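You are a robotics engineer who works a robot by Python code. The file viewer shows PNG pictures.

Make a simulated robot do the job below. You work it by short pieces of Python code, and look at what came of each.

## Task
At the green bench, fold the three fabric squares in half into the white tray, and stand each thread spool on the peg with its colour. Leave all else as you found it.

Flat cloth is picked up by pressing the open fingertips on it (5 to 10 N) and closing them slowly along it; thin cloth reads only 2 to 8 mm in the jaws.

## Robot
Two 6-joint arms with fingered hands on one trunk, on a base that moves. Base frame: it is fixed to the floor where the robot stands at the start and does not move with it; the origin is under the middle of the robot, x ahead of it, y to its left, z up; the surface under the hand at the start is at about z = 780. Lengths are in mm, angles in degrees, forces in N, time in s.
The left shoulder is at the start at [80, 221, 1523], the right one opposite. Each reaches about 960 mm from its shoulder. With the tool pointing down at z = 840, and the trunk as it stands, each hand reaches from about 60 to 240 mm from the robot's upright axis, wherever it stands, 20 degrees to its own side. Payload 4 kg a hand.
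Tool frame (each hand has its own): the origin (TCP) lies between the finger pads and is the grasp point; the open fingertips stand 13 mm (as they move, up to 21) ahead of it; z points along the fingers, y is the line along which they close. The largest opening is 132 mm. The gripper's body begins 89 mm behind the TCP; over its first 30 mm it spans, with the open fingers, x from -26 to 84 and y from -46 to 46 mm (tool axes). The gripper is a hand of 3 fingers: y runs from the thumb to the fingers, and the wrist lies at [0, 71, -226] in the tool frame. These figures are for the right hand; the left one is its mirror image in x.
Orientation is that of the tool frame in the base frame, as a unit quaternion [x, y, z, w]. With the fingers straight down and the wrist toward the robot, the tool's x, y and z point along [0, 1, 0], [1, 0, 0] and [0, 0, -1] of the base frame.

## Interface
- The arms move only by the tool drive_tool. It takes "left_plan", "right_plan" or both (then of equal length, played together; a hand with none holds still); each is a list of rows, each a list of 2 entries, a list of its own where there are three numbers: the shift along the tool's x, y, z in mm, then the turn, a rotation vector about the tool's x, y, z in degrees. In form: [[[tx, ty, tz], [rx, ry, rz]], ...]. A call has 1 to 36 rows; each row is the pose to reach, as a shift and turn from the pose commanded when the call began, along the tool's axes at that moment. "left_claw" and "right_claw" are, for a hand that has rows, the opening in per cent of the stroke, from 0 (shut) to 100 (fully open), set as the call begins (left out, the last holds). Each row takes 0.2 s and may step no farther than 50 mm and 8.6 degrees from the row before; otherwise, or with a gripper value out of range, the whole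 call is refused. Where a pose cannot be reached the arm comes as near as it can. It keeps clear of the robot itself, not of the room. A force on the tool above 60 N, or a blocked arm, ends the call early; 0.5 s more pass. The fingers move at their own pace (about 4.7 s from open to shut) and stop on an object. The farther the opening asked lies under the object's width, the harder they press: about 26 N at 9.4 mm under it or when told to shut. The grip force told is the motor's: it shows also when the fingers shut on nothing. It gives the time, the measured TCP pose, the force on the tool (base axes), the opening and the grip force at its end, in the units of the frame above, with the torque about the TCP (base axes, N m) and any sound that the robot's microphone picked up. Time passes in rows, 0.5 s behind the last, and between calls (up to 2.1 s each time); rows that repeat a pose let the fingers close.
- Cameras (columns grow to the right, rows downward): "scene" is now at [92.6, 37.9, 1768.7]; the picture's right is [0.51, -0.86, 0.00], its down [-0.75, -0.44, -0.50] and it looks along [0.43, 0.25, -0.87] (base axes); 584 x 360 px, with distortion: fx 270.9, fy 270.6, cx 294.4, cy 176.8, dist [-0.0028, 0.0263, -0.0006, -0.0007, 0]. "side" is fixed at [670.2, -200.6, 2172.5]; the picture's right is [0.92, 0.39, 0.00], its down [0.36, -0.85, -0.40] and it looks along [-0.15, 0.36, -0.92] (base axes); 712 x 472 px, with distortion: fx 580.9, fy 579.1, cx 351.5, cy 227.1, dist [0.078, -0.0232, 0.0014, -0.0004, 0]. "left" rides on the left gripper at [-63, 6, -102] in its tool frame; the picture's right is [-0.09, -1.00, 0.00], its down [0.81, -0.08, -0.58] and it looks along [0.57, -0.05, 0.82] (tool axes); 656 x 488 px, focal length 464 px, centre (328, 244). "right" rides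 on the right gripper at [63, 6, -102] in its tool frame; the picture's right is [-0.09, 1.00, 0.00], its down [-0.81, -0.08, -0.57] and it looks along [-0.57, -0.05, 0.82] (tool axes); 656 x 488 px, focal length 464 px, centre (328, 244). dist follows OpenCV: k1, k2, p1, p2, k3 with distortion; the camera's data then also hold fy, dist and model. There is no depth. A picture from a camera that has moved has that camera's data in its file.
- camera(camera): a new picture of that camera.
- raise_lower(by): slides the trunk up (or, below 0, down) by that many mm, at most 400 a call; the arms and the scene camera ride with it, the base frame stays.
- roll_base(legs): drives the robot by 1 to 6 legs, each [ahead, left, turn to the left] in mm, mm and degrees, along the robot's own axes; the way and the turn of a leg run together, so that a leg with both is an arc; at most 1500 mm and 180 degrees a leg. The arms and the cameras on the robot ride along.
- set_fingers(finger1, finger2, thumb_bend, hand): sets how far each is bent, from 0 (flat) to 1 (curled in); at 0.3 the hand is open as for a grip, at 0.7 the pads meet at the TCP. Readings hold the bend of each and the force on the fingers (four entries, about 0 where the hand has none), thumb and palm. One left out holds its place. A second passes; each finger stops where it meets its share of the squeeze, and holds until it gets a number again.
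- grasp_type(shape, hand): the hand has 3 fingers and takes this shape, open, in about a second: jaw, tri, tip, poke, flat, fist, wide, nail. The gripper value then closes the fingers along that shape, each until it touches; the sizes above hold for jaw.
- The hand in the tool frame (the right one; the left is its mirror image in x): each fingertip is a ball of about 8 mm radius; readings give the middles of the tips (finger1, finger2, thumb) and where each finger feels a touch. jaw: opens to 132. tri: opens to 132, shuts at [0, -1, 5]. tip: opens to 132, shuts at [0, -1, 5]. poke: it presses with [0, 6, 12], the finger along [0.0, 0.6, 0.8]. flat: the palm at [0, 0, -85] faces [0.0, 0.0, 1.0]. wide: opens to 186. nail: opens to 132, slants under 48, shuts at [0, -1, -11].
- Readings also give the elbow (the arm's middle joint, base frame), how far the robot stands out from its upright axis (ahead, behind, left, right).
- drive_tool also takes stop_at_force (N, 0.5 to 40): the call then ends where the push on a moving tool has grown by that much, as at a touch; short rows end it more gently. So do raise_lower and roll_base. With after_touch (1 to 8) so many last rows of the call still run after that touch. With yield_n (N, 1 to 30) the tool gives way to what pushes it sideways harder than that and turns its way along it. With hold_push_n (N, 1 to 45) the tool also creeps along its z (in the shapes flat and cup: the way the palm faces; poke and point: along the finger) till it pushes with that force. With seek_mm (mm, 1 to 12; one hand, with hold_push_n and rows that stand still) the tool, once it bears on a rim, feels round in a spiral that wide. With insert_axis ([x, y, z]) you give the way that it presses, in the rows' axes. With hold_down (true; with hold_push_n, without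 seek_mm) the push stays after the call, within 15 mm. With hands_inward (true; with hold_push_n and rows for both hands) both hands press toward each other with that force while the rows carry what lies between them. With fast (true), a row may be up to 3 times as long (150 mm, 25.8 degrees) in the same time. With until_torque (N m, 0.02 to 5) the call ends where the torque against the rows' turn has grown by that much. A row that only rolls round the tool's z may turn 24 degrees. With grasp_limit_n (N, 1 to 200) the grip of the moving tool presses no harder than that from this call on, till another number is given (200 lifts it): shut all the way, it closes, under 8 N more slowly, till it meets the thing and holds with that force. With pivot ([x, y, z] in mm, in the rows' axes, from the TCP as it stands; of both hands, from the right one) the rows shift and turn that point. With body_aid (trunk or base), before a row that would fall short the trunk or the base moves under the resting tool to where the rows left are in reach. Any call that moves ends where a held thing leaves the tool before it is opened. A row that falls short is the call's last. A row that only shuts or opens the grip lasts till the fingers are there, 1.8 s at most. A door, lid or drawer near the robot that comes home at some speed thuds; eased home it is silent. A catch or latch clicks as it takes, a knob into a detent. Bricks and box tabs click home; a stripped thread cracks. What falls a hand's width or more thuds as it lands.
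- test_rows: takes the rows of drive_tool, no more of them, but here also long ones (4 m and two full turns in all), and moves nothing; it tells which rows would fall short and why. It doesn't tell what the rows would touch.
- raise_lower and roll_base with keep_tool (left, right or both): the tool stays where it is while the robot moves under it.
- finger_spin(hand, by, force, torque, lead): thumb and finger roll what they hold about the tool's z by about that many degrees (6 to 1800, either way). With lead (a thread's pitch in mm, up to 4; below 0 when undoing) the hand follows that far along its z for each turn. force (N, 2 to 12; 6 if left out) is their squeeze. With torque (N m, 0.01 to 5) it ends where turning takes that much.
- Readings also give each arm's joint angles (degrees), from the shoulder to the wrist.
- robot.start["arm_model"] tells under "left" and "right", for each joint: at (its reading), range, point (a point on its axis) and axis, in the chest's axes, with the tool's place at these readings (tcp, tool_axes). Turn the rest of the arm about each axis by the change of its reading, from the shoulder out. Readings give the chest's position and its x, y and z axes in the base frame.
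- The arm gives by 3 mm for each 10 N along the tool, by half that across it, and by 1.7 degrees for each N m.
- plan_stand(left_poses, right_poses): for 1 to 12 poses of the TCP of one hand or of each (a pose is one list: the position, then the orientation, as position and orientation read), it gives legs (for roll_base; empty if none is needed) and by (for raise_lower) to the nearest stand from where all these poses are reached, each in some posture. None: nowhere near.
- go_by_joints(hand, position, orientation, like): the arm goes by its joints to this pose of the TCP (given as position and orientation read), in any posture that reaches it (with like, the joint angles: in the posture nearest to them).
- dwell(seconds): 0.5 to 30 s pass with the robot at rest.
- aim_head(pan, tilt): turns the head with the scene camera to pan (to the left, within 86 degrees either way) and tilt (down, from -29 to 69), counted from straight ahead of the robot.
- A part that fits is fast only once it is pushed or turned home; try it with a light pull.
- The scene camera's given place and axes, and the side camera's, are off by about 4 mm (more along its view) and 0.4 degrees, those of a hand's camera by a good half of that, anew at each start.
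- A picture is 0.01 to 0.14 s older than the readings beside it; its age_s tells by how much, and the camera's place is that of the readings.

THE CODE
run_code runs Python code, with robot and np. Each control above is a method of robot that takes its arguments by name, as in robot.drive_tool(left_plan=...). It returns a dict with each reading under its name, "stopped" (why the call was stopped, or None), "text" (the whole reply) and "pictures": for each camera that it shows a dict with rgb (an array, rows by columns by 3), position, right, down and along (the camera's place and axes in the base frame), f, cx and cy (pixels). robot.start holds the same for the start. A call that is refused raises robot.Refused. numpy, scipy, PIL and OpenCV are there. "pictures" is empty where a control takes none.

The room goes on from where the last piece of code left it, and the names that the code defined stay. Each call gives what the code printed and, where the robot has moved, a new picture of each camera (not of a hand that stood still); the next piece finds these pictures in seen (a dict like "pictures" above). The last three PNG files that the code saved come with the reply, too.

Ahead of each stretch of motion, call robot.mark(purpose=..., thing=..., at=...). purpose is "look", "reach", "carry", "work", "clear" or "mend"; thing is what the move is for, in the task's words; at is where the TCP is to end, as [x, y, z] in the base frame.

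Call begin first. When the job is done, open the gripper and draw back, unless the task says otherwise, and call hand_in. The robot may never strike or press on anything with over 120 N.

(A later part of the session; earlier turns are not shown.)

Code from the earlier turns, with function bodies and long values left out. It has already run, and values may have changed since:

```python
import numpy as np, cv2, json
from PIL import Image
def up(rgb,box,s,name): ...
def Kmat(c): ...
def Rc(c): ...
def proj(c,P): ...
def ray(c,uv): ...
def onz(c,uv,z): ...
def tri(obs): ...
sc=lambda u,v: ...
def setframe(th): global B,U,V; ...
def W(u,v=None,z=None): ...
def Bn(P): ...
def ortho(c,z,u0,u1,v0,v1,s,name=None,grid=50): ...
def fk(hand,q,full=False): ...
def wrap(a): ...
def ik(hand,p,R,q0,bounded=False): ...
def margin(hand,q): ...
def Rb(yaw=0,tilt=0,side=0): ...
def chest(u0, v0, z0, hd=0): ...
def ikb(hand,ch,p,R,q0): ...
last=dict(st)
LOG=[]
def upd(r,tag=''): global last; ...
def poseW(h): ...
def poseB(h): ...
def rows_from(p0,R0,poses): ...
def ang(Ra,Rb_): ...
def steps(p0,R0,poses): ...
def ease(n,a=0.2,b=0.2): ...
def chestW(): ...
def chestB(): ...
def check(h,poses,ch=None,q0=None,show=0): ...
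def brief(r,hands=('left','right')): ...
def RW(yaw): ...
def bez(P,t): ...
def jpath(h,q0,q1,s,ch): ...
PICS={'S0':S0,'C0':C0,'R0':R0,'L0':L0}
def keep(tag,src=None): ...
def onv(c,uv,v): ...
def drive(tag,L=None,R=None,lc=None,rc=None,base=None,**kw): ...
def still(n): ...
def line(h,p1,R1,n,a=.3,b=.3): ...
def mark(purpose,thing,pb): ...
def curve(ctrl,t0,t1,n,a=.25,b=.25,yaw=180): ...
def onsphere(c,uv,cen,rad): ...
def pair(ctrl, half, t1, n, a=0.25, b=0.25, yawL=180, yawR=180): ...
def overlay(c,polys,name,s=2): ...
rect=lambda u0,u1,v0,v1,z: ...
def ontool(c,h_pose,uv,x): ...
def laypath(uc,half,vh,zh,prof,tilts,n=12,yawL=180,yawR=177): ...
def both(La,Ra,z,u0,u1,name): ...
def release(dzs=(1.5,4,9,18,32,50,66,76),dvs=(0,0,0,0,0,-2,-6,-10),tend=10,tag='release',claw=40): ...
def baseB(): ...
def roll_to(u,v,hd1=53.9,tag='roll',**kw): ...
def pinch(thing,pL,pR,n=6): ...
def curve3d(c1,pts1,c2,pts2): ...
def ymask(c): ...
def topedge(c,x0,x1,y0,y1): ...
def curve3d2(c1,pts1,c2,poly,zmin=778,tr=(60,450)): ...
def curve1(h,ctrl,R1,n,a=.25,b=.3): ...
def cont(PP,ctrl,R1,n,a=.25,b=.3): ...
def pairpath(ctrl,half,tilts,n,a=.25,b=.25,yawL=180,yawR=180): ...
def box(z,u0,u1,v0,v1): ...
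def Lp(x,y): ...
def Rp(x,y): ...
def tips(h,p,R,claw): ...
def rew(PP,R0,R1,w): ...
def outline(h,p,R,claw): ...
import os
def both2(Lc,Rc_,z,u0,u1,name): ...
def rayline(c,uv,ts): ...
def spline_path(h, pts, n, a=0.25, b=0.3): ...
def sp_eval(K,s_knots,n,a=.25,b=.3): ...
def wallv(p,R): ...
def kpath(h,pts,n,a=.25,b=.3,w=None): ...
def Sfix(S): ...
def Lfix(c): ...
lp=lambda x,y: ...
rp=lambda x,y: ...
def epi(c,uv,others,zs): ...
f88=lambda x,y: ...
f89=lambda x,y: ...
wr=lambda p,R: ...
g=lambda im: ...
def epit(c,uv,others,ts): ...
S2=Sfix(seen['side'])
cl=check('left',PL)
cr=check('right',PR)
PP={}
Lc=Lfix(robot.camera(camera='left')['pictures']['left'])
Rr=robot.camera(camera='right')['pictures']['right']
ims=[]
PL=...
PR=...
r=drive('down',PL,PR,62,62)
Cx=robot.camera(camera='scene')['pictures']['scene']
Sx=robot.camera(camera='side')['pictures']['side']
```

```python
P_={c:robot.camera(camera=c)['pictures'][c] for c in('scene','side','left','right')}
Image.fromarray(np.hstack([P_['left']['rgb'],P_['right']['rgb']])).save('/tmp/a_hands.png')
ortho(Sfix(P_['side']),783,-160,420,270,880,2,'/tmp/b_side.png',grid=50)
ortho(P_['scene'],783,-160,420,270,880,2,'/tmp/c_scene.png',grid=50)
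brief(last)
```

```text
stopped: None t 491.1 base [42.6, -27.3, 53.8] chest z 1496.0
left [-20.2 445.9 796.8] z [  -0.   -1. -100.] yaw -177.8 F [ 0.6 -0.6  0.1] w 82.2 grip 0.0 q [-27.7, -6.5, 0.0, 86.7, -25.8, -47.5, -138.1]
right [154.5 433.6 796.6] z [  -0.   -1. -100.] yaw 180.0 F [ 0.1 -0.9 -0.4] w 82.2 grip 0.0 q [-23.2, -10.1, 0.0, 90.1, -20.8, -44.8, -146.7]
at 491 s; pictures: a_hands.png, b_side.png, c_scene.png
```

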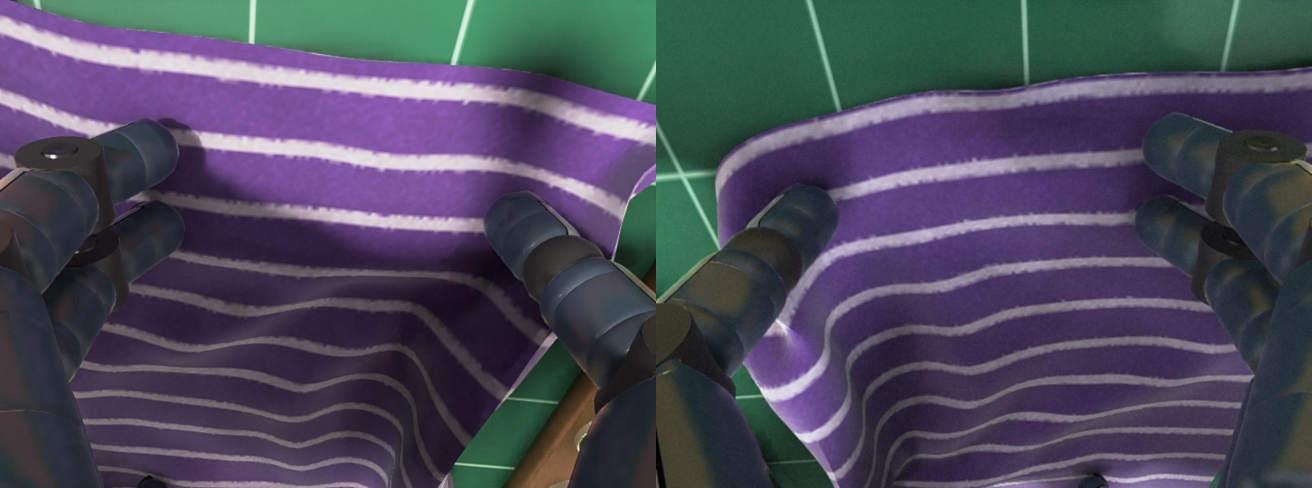

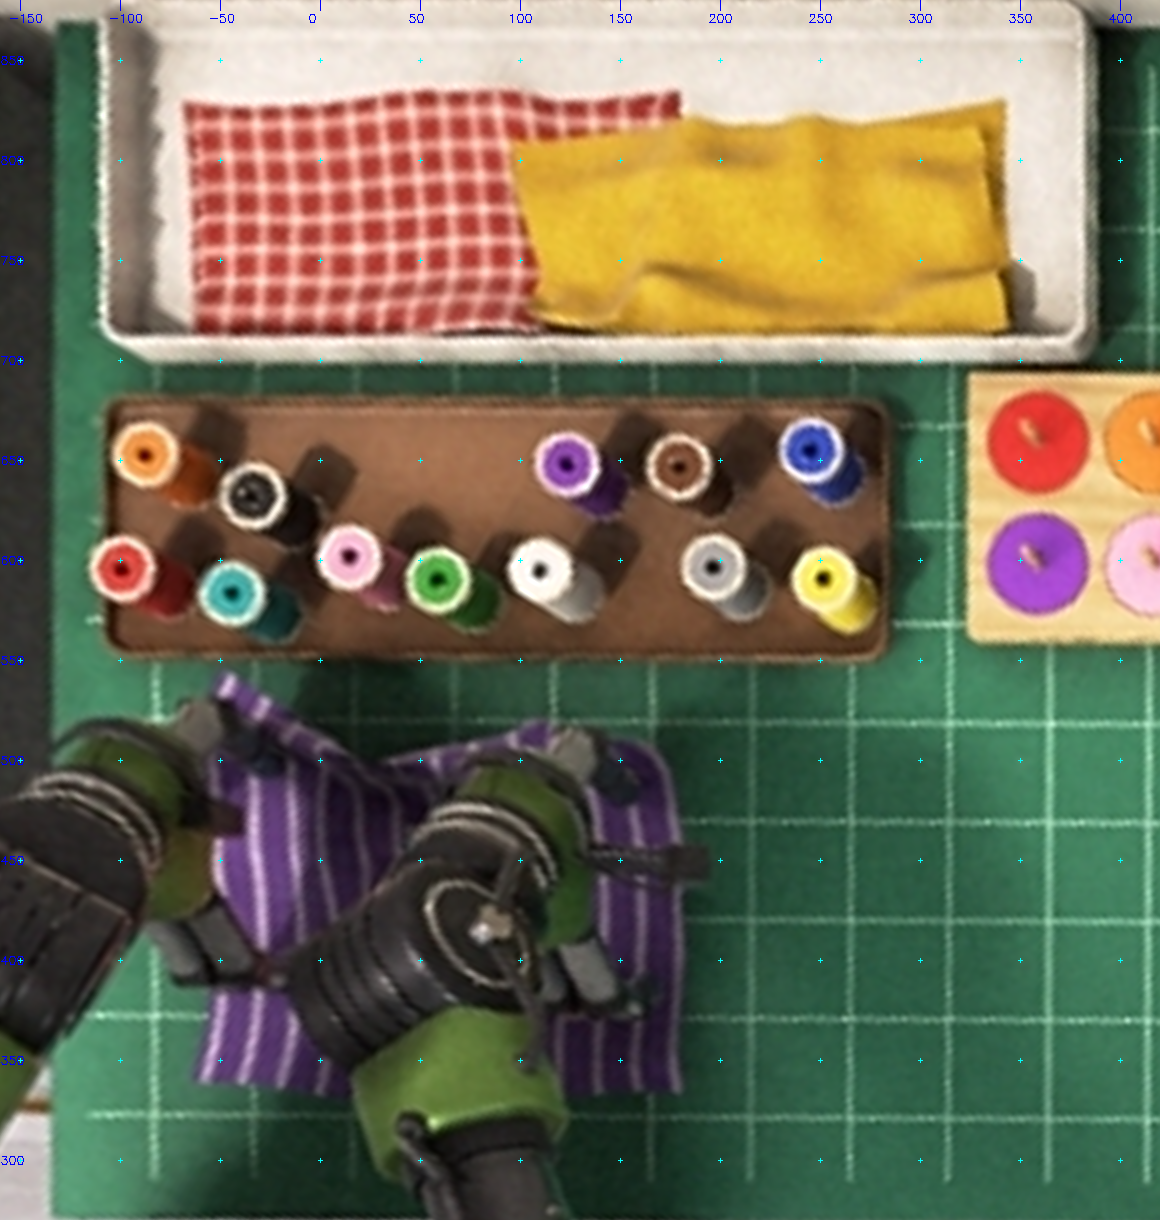

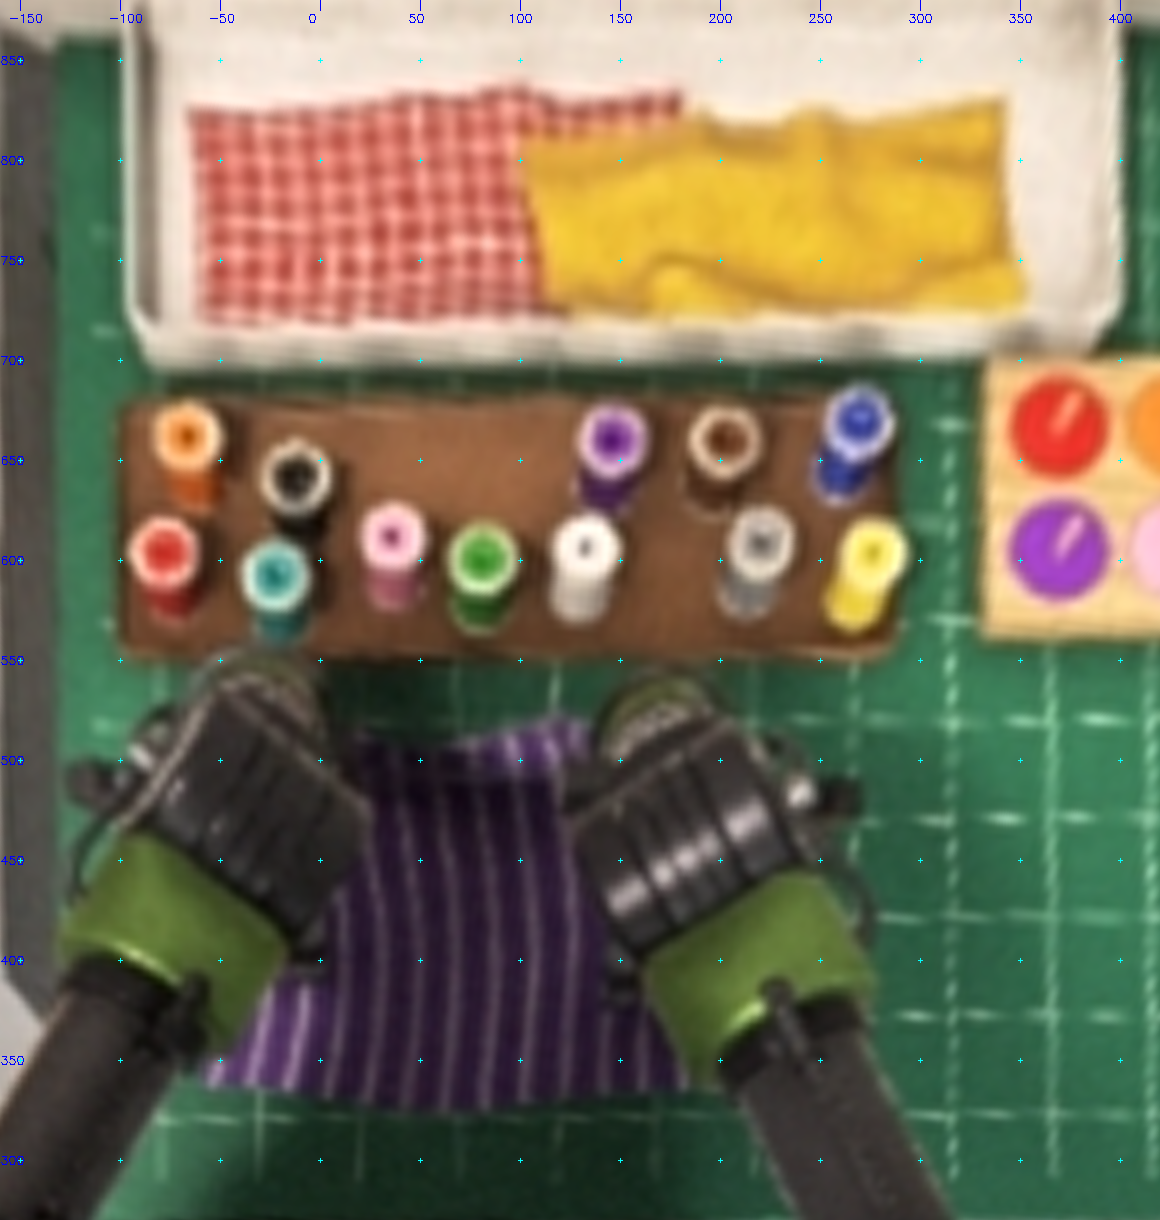

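```python
ks=[k for k in PICS if k[0]=='S'];print(ks)
sel=[k for k in ks if k[1:].isdigit() and int(k[1:])>=71]
ims=[]
for k in [ks[0]]+sel:
    im=ortho(Sfix(PICS[k]),830,-120,300,540,700,0.8,None,grid=0).copy()
    cv2.putText(im,k,(150,15),0,0.5,(255,255,0),1);ims.append(im)
while len(ims)%4: ims.append(np.zeros_like(ims[0]))
Image.fromarray(np.vstack([np.hstack(ims[i:i+4]) for i in range(0,len(ims),4)])).save('/tmp/hist.png')
```

```text
['S0', 'S1', 'S2', 'S3', 'S4', 'S5', 'S6', 'S7', 'S8', 'S9', 'S10', 'S11', 'S12', 'S13', 'S14', 'S15', 'S16', 'S17', 'S18', 'S19', 'S21', 'S22', 'S23', 'S24', 'S25', 'S26', 'S27', 'S28', 'S29', 'S30', 'S31', 'S32', 'S33', 'S34', 'S35', 'S36', 'S37', 'S38', 'S39', 'S40', 'S41', 'S44', 'S45', 'S47', 'S48', 'S49', 'S50', 'S54', 'S55', 'S62', 'S63', 'S70', 'S71', 'S72', 'S73', 'S74', 'S75', 'S76', 'S77', 'S78', 'S79', 'S80', 'S81', 'S82', 'S83', 'S84', 'S85', 'S86', 'S87', 'S88', 'S89', 'S90', 'S91', 'S92', 'S93', 'S94', 'S95', 'S96', 'S97', 'S98', 'S99', 'S100']
at 491 s; pictures: hist.png
```

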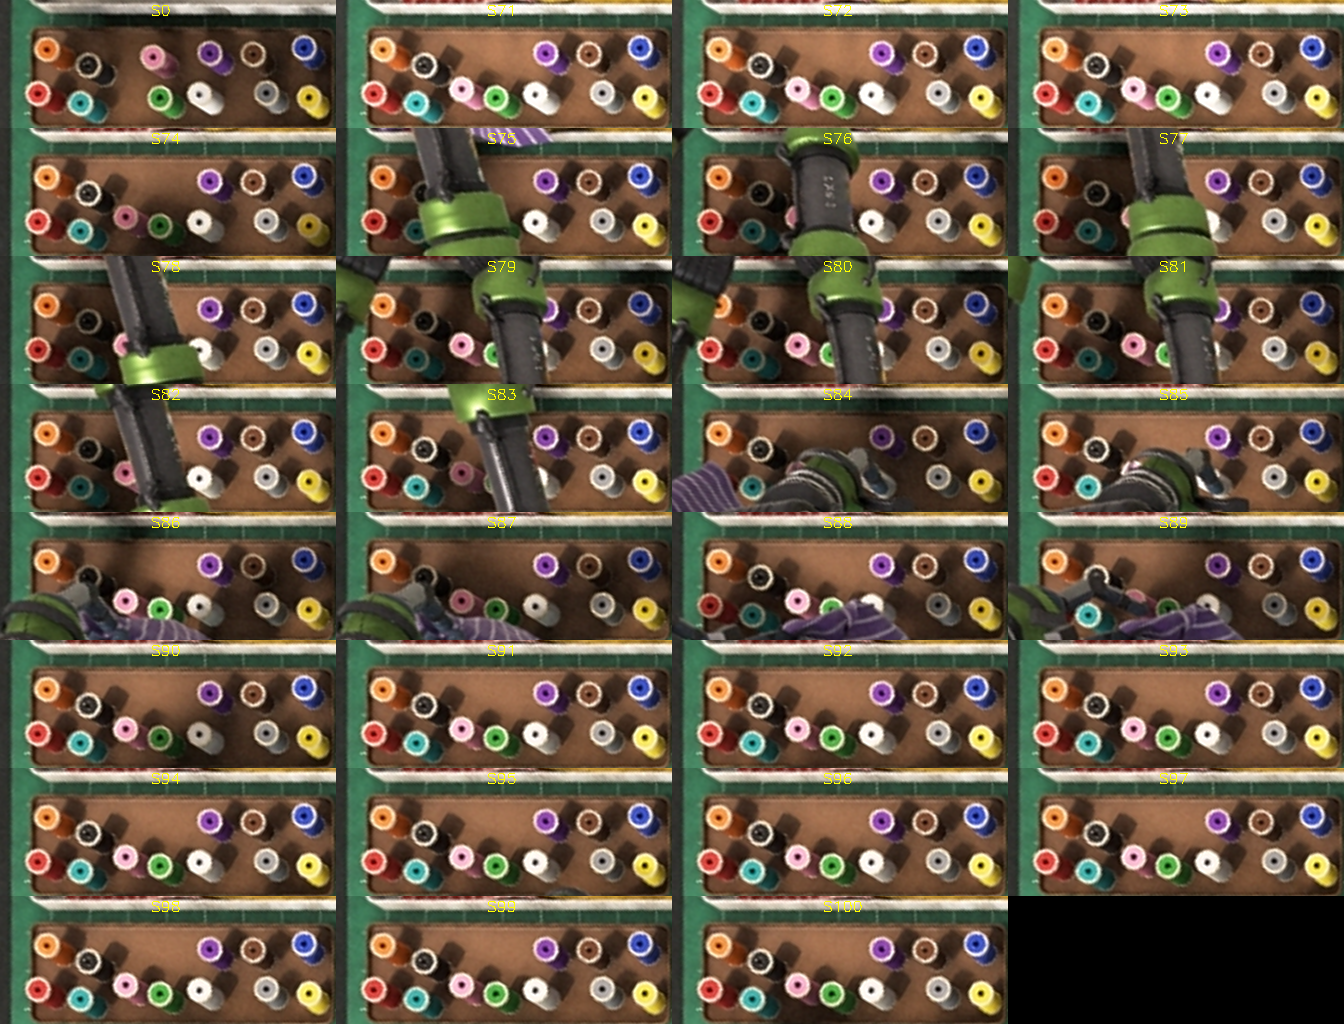

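```python
sel=[k for k in ks if k[1:].isdigit() and int(k[1:])<=71]
ims=[]
for k in sel:
    im=ortho(Sfix(PICS[k]),830,-120,200,520,700,0.7,None,grid=0).copy()
    cv2.putText(im,k,(90,15),0,0.5,(255,255,0),1);ims.append(im)
while len(ims)%6: ims.append(np.zeros_like(ims[0]))
Image.fromarray(np.vstack([np.hstack(ims[i:i+6]) for i in range(0,len(ims),6)])).save('/tmp/hist.png')
```

```text
at 491 s; pictures: hist.png
```

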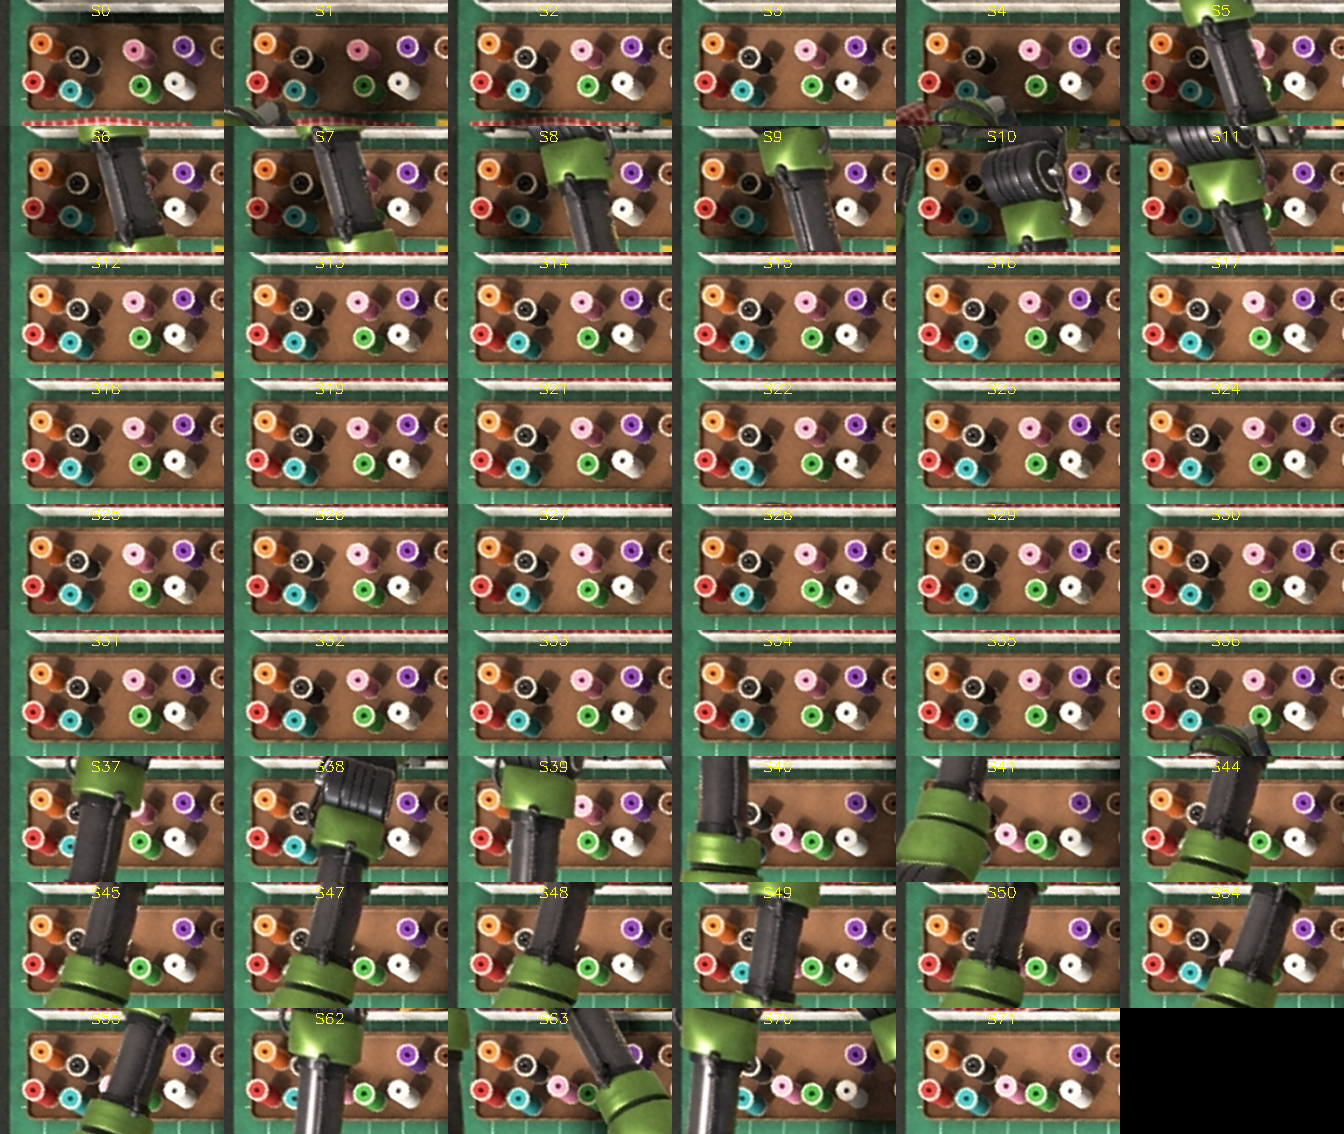

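```python
print([ (k,PICS[k].keys()) for k in ['S39']])
for k in ['R38','R39','R40','L39','L40']:
    if k in PICS: print(k,Bn(PICS[k]['position']))
for i,(t,r) in enumerate(LOG):
    if 'left_position' in r and 'right_position' in r:
        pl=Bn(r['left_position']);pr=Bn(r['right_position'])
        if 150<r.get('clock',0)<300: print(i,t,r['clock'],np.round(pl),np.round(pr),r['left_gripper_width'],r['right_gripper_width'],r['stopped'],[ (k,r[k]) for k in r if 'sound' in k or 'heard' in k])
```

```text
[('S39', dict_keys(['position', 'right', 'down', 'along', 'f', 'cx', 'cy', 'fy', 'dist', 'model', 'age_s', 'rgb']))]
R38 [391.4 694.2 914.8]
R39 [392.7 700.8 995.4]
R40 [423.  686.1 946.8]
L39 [ 84.8 704.3 996.4]
L40 [ 31.6 680.9 956.7]
60 hover 152.8 [160. 784. 849.] [334. 784. 857.] 52.2 37.2 None []
61 down 154.4 [159. 783. 802.] [334. 790. 802.] 52.2 37.2 None []
62 press 155.9 [159. 783. 800.] [334. 789. 802.] 53.1 37.2 None []
63 pinch 159.4 [159. 784. 800.] [334. 789. 802.] 0.0 0.0 None []
64 spread 162.4 [159. 784. 801.] [344. 769. 806.] 54.9 0.0 None []
65 press 163.4 [159. 784. 801.] [344. 770. 803.] 54.6 0.0 None []
66 stroke 165.9 [159. 784. 801.] [347. 813. 804.] 54.6 0.0 None []
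67 park 167.8 [159. 784. 801.] [322. 758. 806.] 55.2 0.0 None []
68 open 170.8 [159. 784. 800.] [321. 758. 836.] 55.5 29.4 None []
69 down 173.1 [159. 784. 800.] [351. 781. 806.] 55.5 0.0 None []
70 press 174.4 [159. 784. 800.] [350. 783. 799.] 55.5 0.0 None []
71 shift 177.6 [159. 784. 800.] [348. 773. 799.] 55.5 0.0 None []
72 press 178.7 [159. 784. 801.] [348. 773. 798.] 55.5 0.0 None []
73 stroke 181.4 [159. 784. 800.] [350. 816. 798.] 55.5 0.0 None []
74 down 184.2 [159. 784. 801.] [350. 766. 801.] 55.2 0.0 None []
75 stroke 187.7 [159. 784. 801.] [355. 826. 799.] 54.9 0.0 None []
76 up 190.6 [160. 771. 861.] [338. 771. 866.] 55.5 33.3 None []
77 down 192.6 [152. 785. 803.] [338. 776. 802.] 23.4 12.3 None []
78 press 194.8 [152. 785. 800.] [339. 760. 801.] 24.0 12.0 None []
79 spread 196.6 [153. 794. 801.] [332. 770. 828.] 45.3 10.8 None []
80 down 199.2 [152. 780. 852.] [340. 775. 802.] 43.8 31.5 None []
81 pinch 201.4 [152. 780. 852.] [340. 775. 802.] 43.8 0.0 None []
82 lift 203.7 [152. 780. 852.] [352. 711. 842.] 43.8 0.0 None []
83 lean 205.3 [152. 780. 852.] [352. 739. 829.] 43.8 0.0 None []
84 release 208.2 [152. 780. 852.] [351. 767. 866.] 43.8 38.1 None []
85 down 210.8 [205. 791. 801.] [330. 759. 804.] 0.0 0.0 None []
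86 press 212.1 [205. 792. 797.] [330. 759. 804.] 0.0 0.0 None []
87 stroke 215.2 [171. 782. 798.] [326. 798. 798.] 0.0 0.0 None []
88 pin 217.1 [171. 782. 798.] [335. 811. 801.] 0.0 0.0 None []
89 stroke 219.9 [128. 765. 798.] [334. 811. 798.] 0.0 0.0 None []
90 up 222.3 [128. 765. 798.] [332. 768. 858.] 0.0 32.7 None []
91 down 224.7 [128. 765. 798.] [317. 770. 802.] 0.0 20.1 None []
92 press 225.7 [128. 765. 798.] [316. 770. 800.] 0.0 20.7 None []
93 spread 227.9 [127. 765. 798.] [328. 775. 798.] 0.0 23.4 None []
94 up 229.3 [127. 765. 798.] [318. 777. 832.] 0.0 32.4 None []
95 down 231.1 [127. 765. 797.] [310. 795. 802.] 0.0 32.4 None []
96 pinch 233.5 [127. 765. 798.] [310. 795. 804.] 0.0 0.0 None []
97 pull 235.3 [128. 766. 798.] [329. 791. 821.] 0.0 0.0 None []
98 release 239.0 [159. 733. 902.] [342. 742. 901.] 52.2 53.4 None []
99 roll 240.9 [ 88. 733. 902.] [271. 741. 900.] 52.2 53.4 None []
100 hover 244.0 [-16. 742. 892.] [140. 767. 850.] 0.0 42.0 None []
101 down 245.5 [-16. 742. 892.] [139. 769. 803.] 0.0 42.0 None []
102 press 246.9 [-16. 742. 892.] [139. 769. 801.] 0.0 40.8 None []
103 pinch 249.7 [-16. 742. 892.] [138. 770. 801.] 0.0 0.0 None []
104 lift 251.2 [-16. 742. 892.] [150. 768. 829.] 0.0 0.0 None []
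105 lift 254.0 [ 70. 755. 875.] [217. 770. 868.] 27.0 0.0 None []
106 down 256.3 [128. 771. 801.] [229. 770. 871.] 0.0 0.0 None []
107 stroke 259.4 [161. 810. 798.] [229. 770. 871.] 0.0 0.0 None []
108 layback 263.9 [-11. 745. 899.] [139. 778. 815.] 52.2 0.0 None []
109 lower 265.1 [-11. 745. 899.] [137. 784. 803.] 52.2 0.0 None []
110 open 268.3 [-11. 745. 899.] [137. 775. 802.] 52.2 61.2 None []
111 up 270.5 [-11. 745. 899.] [200. 744. 896.] 52.2 52.2 None []
112 down 274.2 [128. 766. 802.] [316. 734. 900.] 0.0 52.2 None []
113 stroke 278.6 [133. 798. 800.] [315. 735. 900.] 0.0 52.2 None []
114 down 280.5 [133. 794. 827.] [315. 735. 900.] 0.0 52.2 None []
115 down 282.3 [136. 783. 803.] [315. 735. 900.] 30.3 52.2 None []
116 press 283.5 [136. 784. 801.] [315. 735. 900.] 30.3 52.2 None []
117 spread 285.4 [137. 768. 800.] [315. 735. 900.] 34.2 52.2 None []
118 up 288.9 [125. 735. 902.] [315. 735. 900.] 60.0 52.2 None []
119 down 291.4 [137. 771. 803.] [260. 776. 802.] 19.2 24.6 None []
120 press 292.3 [137. 771. 801.] [260. 776. 800.] 19.2 24.6 None []
121 spread 294.9 [137. 770. 802.] [260. 770. 800.] 60.6 63.6 None []
122 up 297.2 [108. 728. 909.] [298. 728. 909.] 55.5 55.2 None []
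123 back 299.9 [107. 485. 872.] [296. 485. 872.] 53.4 55.2 None []
at 491 s; pictures: none, as the robot has not moved
```

```python
for i,(t,r) in enumerate(LOG):
    if 'left_position' in r and 'right_position' in r:
        pl=Bn(r['left_position']);pr=Bn(r['right_position'])
        if 100<r.get('clock',0)<150: print(i,t,r['clock'],np.round(pl),np.round(pr),r['left_gripper_width'],r['right_gripper_width'],r['stopped'],[ (k,r[k]) for k in r if 'sound' in k or 'heard' in k])
ims=[ortho(Sfix(PICS[k]),830,-120,400,520,880,1.2,None,grid=0) for k in('S38','S39','S40','S41')]
Image.fromarray(np.vstack([np.hstack(ims[:2]),np.hstack(ims[2:])])).save('/tmp/hist.png')
Image.fromarray(np.vstack([np.hstack([PICS['L39']['rgb'],PICS['R39']['rgb']]),np.hstack([PICS['L40']['rgb'],PICS['R40']['rgb']])])).save('/tmp/h2.png')
```

```text
38 layflat 101.1 [140. 413. 806.] [326. 496. 815.] 10.8 6.6 None []
39 pull 103.0 [140. 444. 804.] [326. 532. 810.] 10.8 6.6 None []
40 letgo 105.3 [140. 444. 803.] [328. 461. 852.] 10.8 50.7 None []
41 down 106.5 [140. 444. 803.] [329. 455. 798.] 10.8 50.7 None []
42 press 107.8 [140. 444. 803.] [329. 455. 795.] 10.8 50.4 None []
43 pinch 110.1 [141. 444. 803.] [329. 456. 792.] 10.8 12.3 None []
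44 raise 111.5 [140. 445. 803.] [329. 455. 818.] 10.8 3.6 None []
45 open 112.9 [140. 445. 803.] [329. 455. 818.] 10.8 39.9 None []
46 down 113.8 [140. 445. 803.] [323. 460. 798.] 10.8 40.5 None []
47 close 116.6 [140. 445. 803.] [322. 460. 799.] 10.8 0.0 None []
48 lift 119.4 [154. 470. 975.] [337. 469. 974.] 10.8 0.0 None []
49 carry 124.9 [147. 832. 908.] [329. 832. 908.] 9.9 0.0 None []
50 lay 128.0 [147. 738. 821.] [330. 738. 822.] 9.6 0.0 None []
51 release 131.0 [148. 728. 896.] [329. 727. 897.] 53.7 53.4 None []
52 hover 134.4 [ 37. 685. 872.] [421. 698. 880.] 131.4 99.0 None []
53 roll 136.6 [ 27. 767. 872.] [411. 784. 880.] 131.4 99.0 None []
54 down 138.4 [ 32. 780. 804.] [419. 796. 809.] 131.4 99.0 None []
55 press 139.8 [ 33. 781. 799.] [420. 798. 806.] 131.4 99.0 None []
56 stroke 142.5 [ 33. 808. 800.] [423. 839. 806.] 132.0 99.6 None []
57 redo 146.1 [169. 734. 910.] [423. 786. 808.] 52.2 99.0 None []
58 press 147.2 [169. 734. 910.] [423. 788. 806.] 52.2 98.7 None []
59 stroke 149.6 [169. 734. 910.] [426. 832. 807.] 52.2 99.3 None []
at 491 s; pictures: hist.png, h2.png
```

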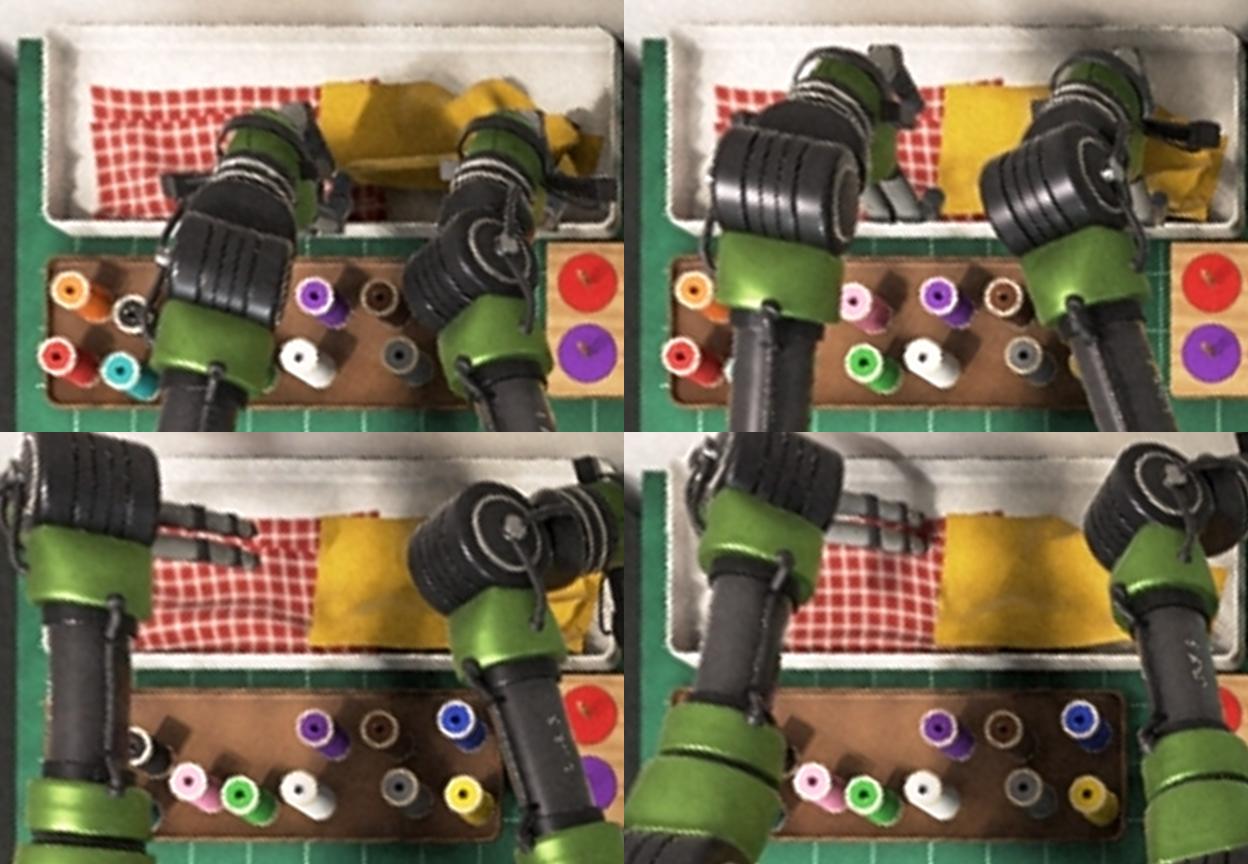

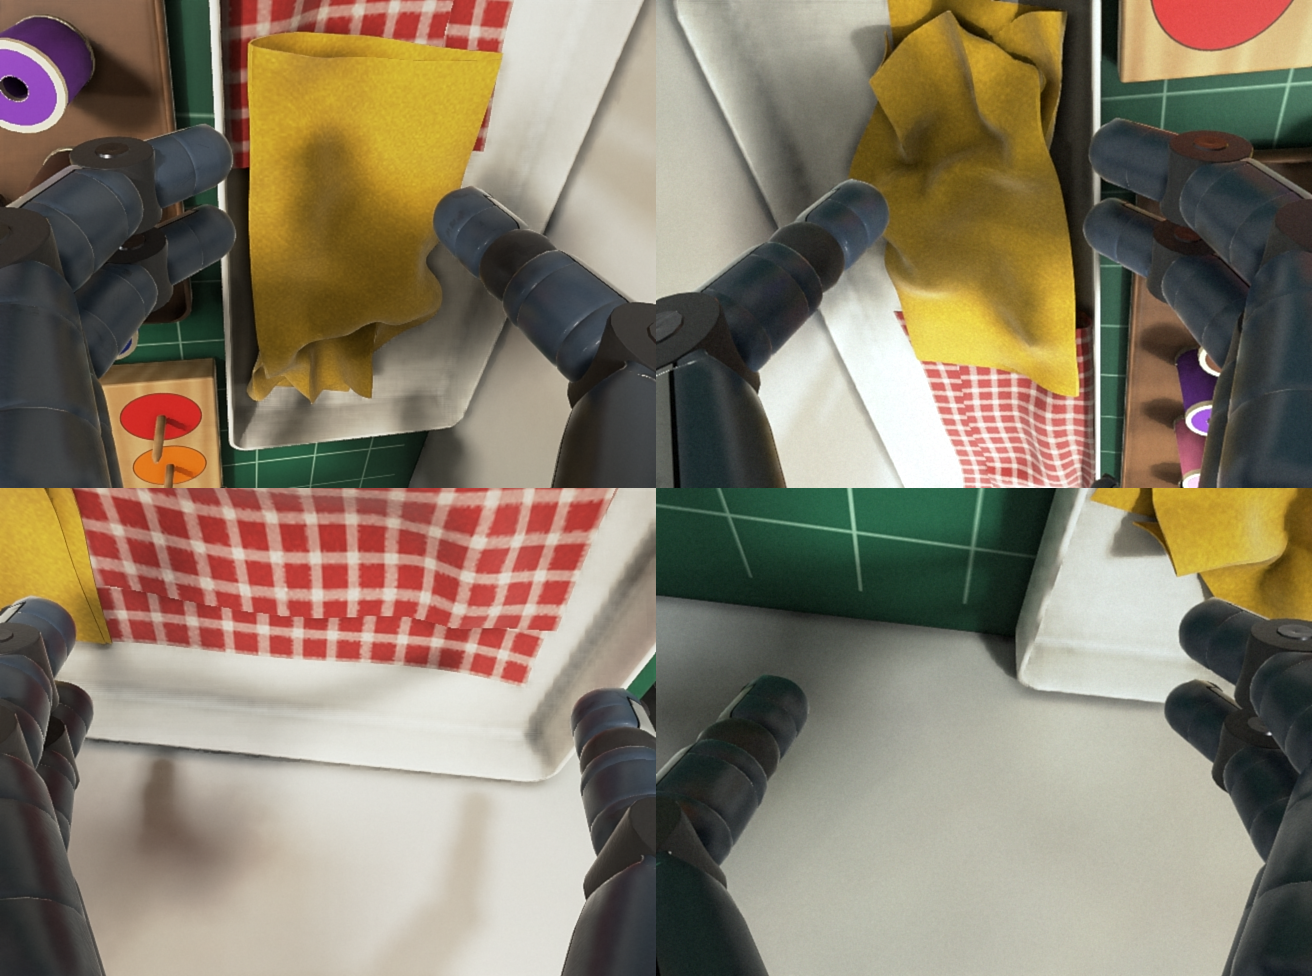

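```python
keep('101',P_)
ortho(Lfix(P_['left']),783,-90,130,320,570,4,'/tmp/l.png',grid=25)
ortho(P_['right'],783,10,230,320,570,4,'/tmp/r.png',grid=25)
im=np.hstack([np.array(Image.open('/tmp/l.png')),np.array(Image.open('/tmp/r.png'))]);os.remove('/tmp/l.png');os.remove('/tmp/r.png')
Image.fromarray(im).save('/tmp/lr.png')
print(last['left_fingertips'],last['right_fingertips'])
for i,(t,r) in list(enumerate(LOG))[-14:]:
    if 'left_position' in r and 'right_position' in r:
        pl=Bn(r['left_position']);pr=Bn(r['right_position'])
        print(i,t,r['clock'],np.round(pl),np.round(pr),r['left_gripper_width'],r['right_gripper_width'],r['stopped'])
```

```text
[[-11.3, 49.4, 5.2], [11.5, 49.3, 4.8], [0.5, -50.1, 3.3]] [[11.6, 48.1, 4.2], [-12.9, 48.0, 4.7], [-0.1, -50.0, 3.9]]
175 down 450.4 [-23. 429. 857.] [108. 465. 795.] 33.9 40.5 None
176 press 451.2 [-23. 429. 857.] [108. 465. 794.] 33.9 40.8 None
177 pinch 456.1 [-24. 429. 857.] [108. 464. 794.] 33.9 0.0 None
178 pull 458.1 [-23. 429. 857.] [150. 465. 820.] 33.9 4.8 None
179 down 460.4 [-23. 429. 857.] [102. 451. 796.] 33.9 1.2 None
180 drag 464.1 [-24. 429. 857.] [204. 485. 793.] 33.9 0.0 None
181 hover 467.6 [ 29. 374. 852.] [191. 402. 851.] 39.3 38.4 None
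182 down 470.2 [ 24. 443. 798.] [195. 461. 797.] 49.5 48.9 None
183 press 471.5 [ 23. 443. 794.] [195. 461. 794.] 50.4 50.4 None
184 pinch 476.8 [ 23. 443. 793.] [195. 461. 793.] 8.1 12.3 None
185 lift 480.3 [ -36.  339. 1028.] [ 142.  340. 1009.] 5.1 10.8 None
186 lay 485.2 [-36. 451. 849.] [140. 441. 848.] 4.5 10.8 None
187 release 488.2 [-33. 445. 872.] [147. 432. 873.] 66.3 66.3 None
188 down 491.1 [-20. 446. 797.] [154. 434. 797.] 82.2 82.2 None
at 491 s; pictures: lr.png
```

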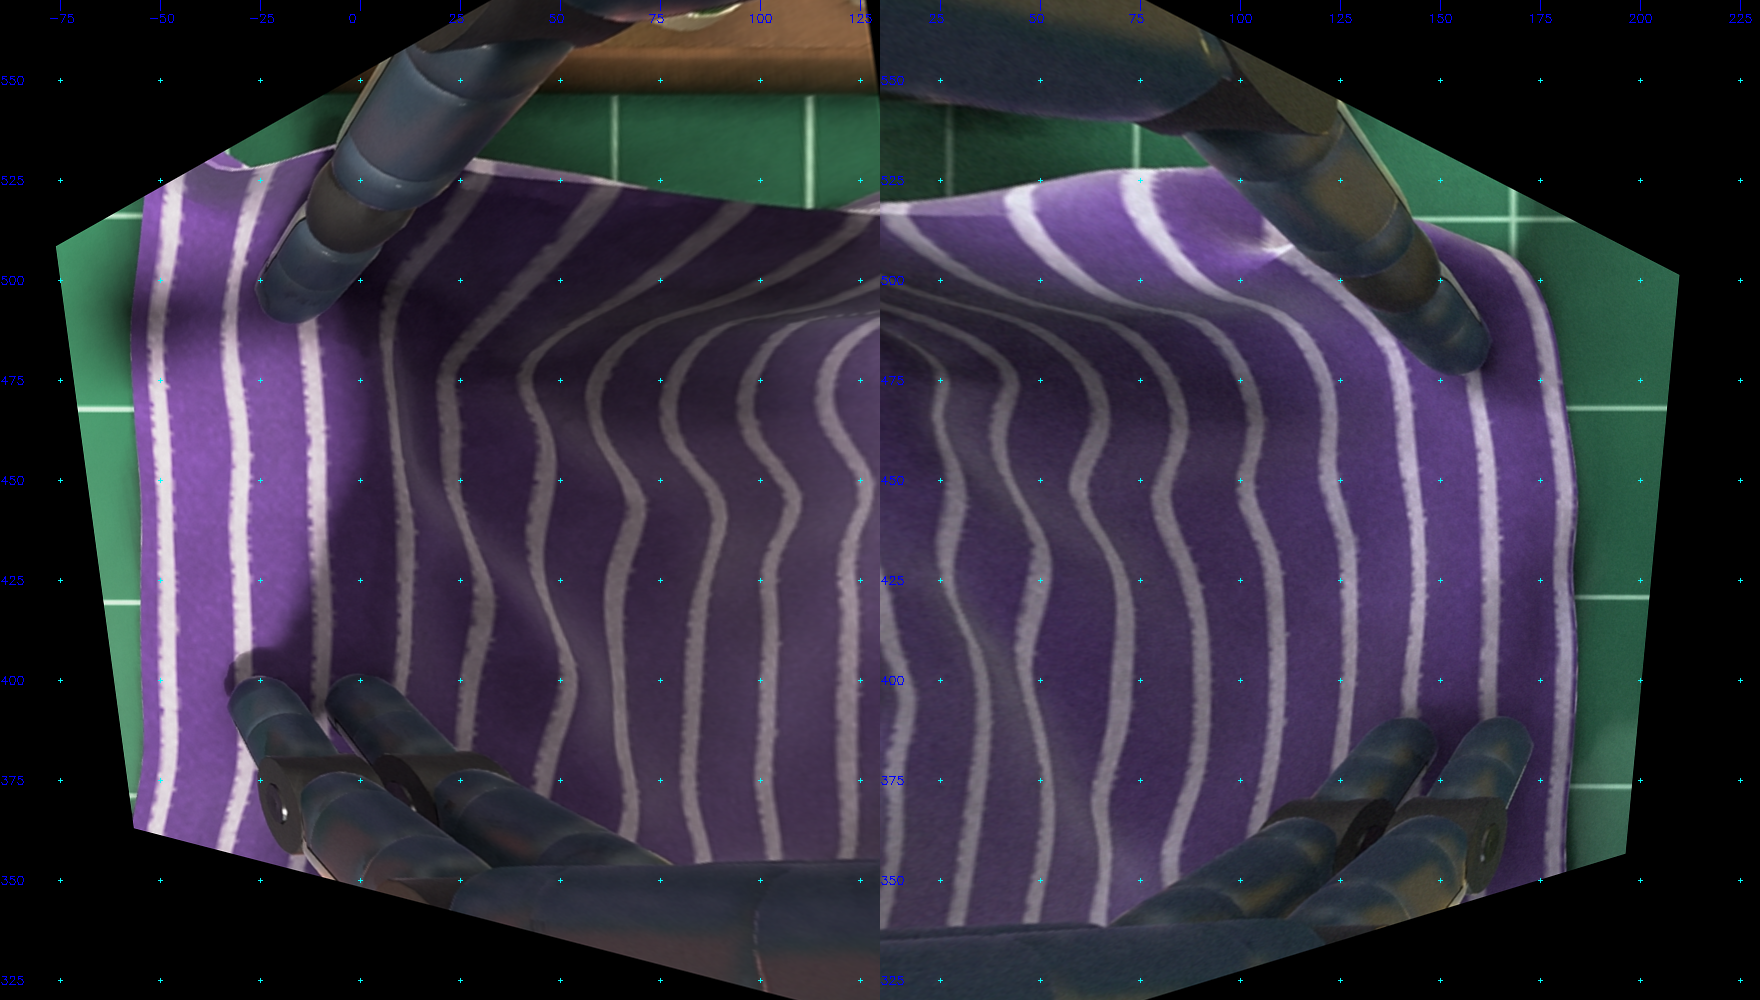

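```python
ims=[]
for k in('S98','S99','S100'):
    ortho(Sfix(PICS[k]),790,-90,230,300,570,2,'/tmp/t.png',grid=50);ims.append(np.array(Image.open('/tmp/t.png')))
os.remove('/tmp/t.png')
Image.fromarray(np.hstack(ims)).save('/tmp/s3.png')
Image.fromarray(np.vstack([np.hstack([PICS['L'+k]['rgb'],PICS['R'+k]['rgb']]) for k in('98','99','100')])).save('/tmp/h3.png')
```

```text
at 491 s; pictures: s3.png, h3.png
```

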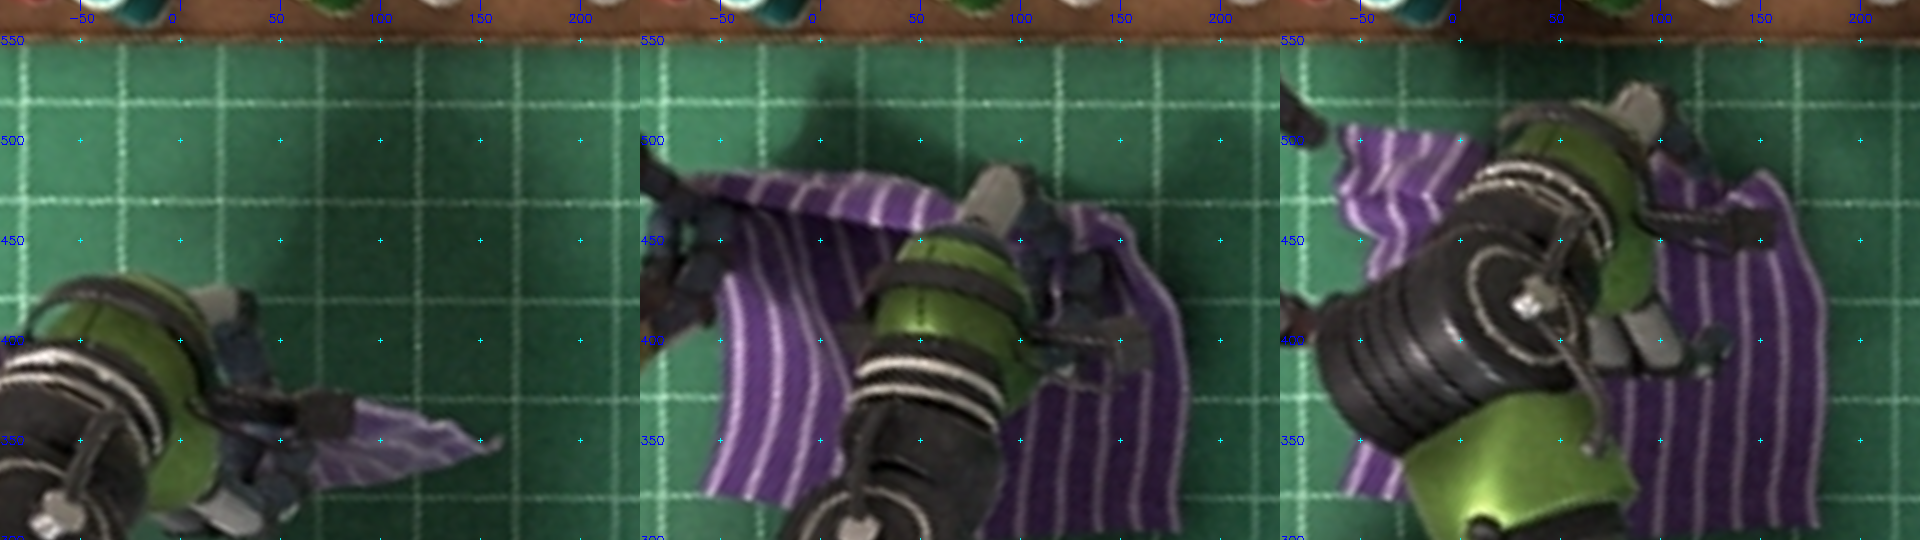

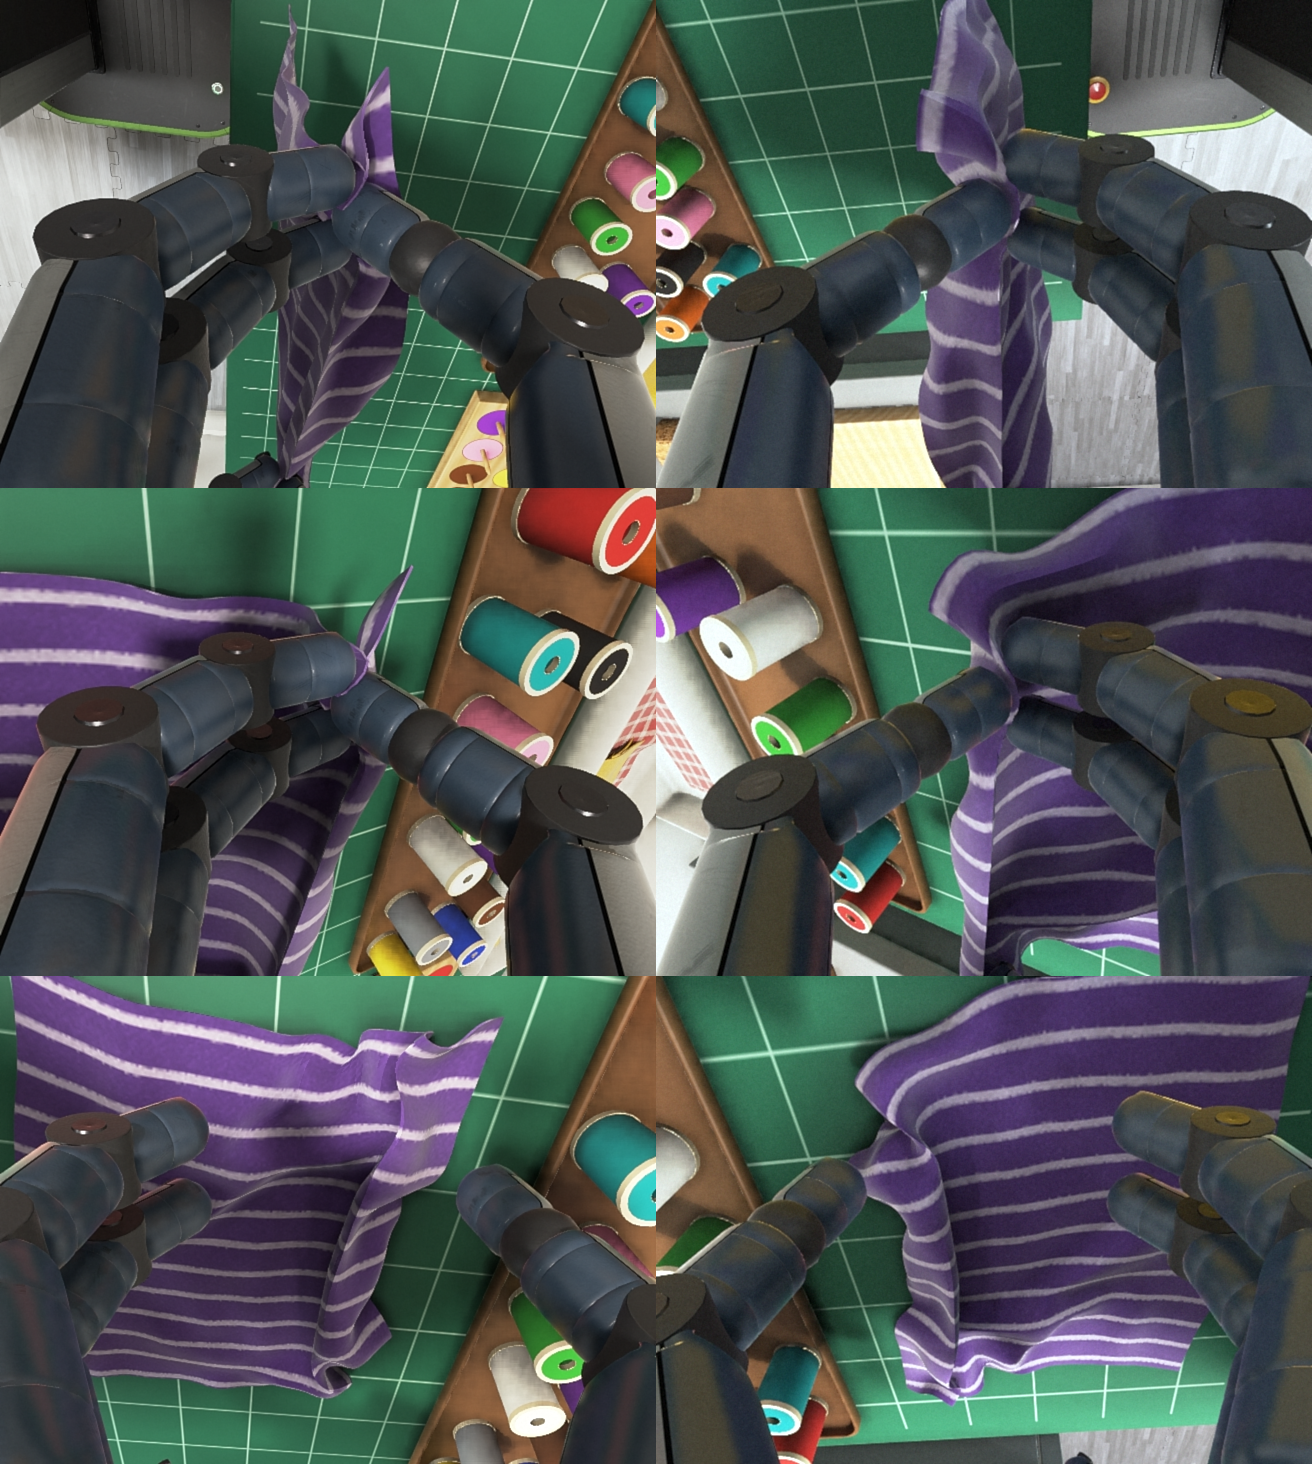

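```python
mark('reach','purple fabric square',(152,459,796.5))
RL=Rb(181,-.7);RR=Rb(180,-.4)
Lp=[(-20,448,799),(-20,452,800),(-20,456,800),(-20,459.5,799.5),(-20,461,798.5),(-20,461,797),(-20,461,795.8),(-20,461,795),(-20,461,795),(-20,461,795),(-20,461,795)]
Rp=[(154.5,435.5,799),(154.5,438.5,800.5),(154.5,441.5,801.5),(154.5,444.5,802),(154.5,447.5,802),(154.5,450,802),(154.5,452.5,802),(154.5,455,801.5),(154.5,457.5,800.5),(154.5,459,799),(154.5,459.5,797.3)]
r=drive('centre',[(np.array(p,float),RL) for p in Lp],[(np.array(p,float),RR) for p in Rp],40,40);brief(r)
print(r['left_fingertips'],r['right_fingertips'])
```

```text
stopped: None t 493.7 base [42.6, -27.3, 53.8] chest z 1496.0
left [-20.  461.3 795.1] z [  -0.   -2. -100.] yaw -178.8 F [ 0.2 -0.5  0.4] w 52.5 grip 0.0 q [-26.2, -4.2, 0.0, 84.2, -23.8, -46.7, -141.3]
right [154.1 459.6 797.9] z [   0.   -0. -100.] yaw 180.0 F [-0.1 -0.6 -0.2] w 53.4 grip 0.0 q [-21.6, -6.8, 0.0, 87.1, -19.8, -44.2, -148.7]
[[-12.0, 35.1, 4.9], [12.0, 34.4, 5.0], [-0.2, -35.3, 4.0]] [[11.9, 34.1, 4.6], [-12.1, 33.9, 5.2], [-0.5, -36.0, 4.2]]
at 494 s; pictures: scene, right, left, side
```

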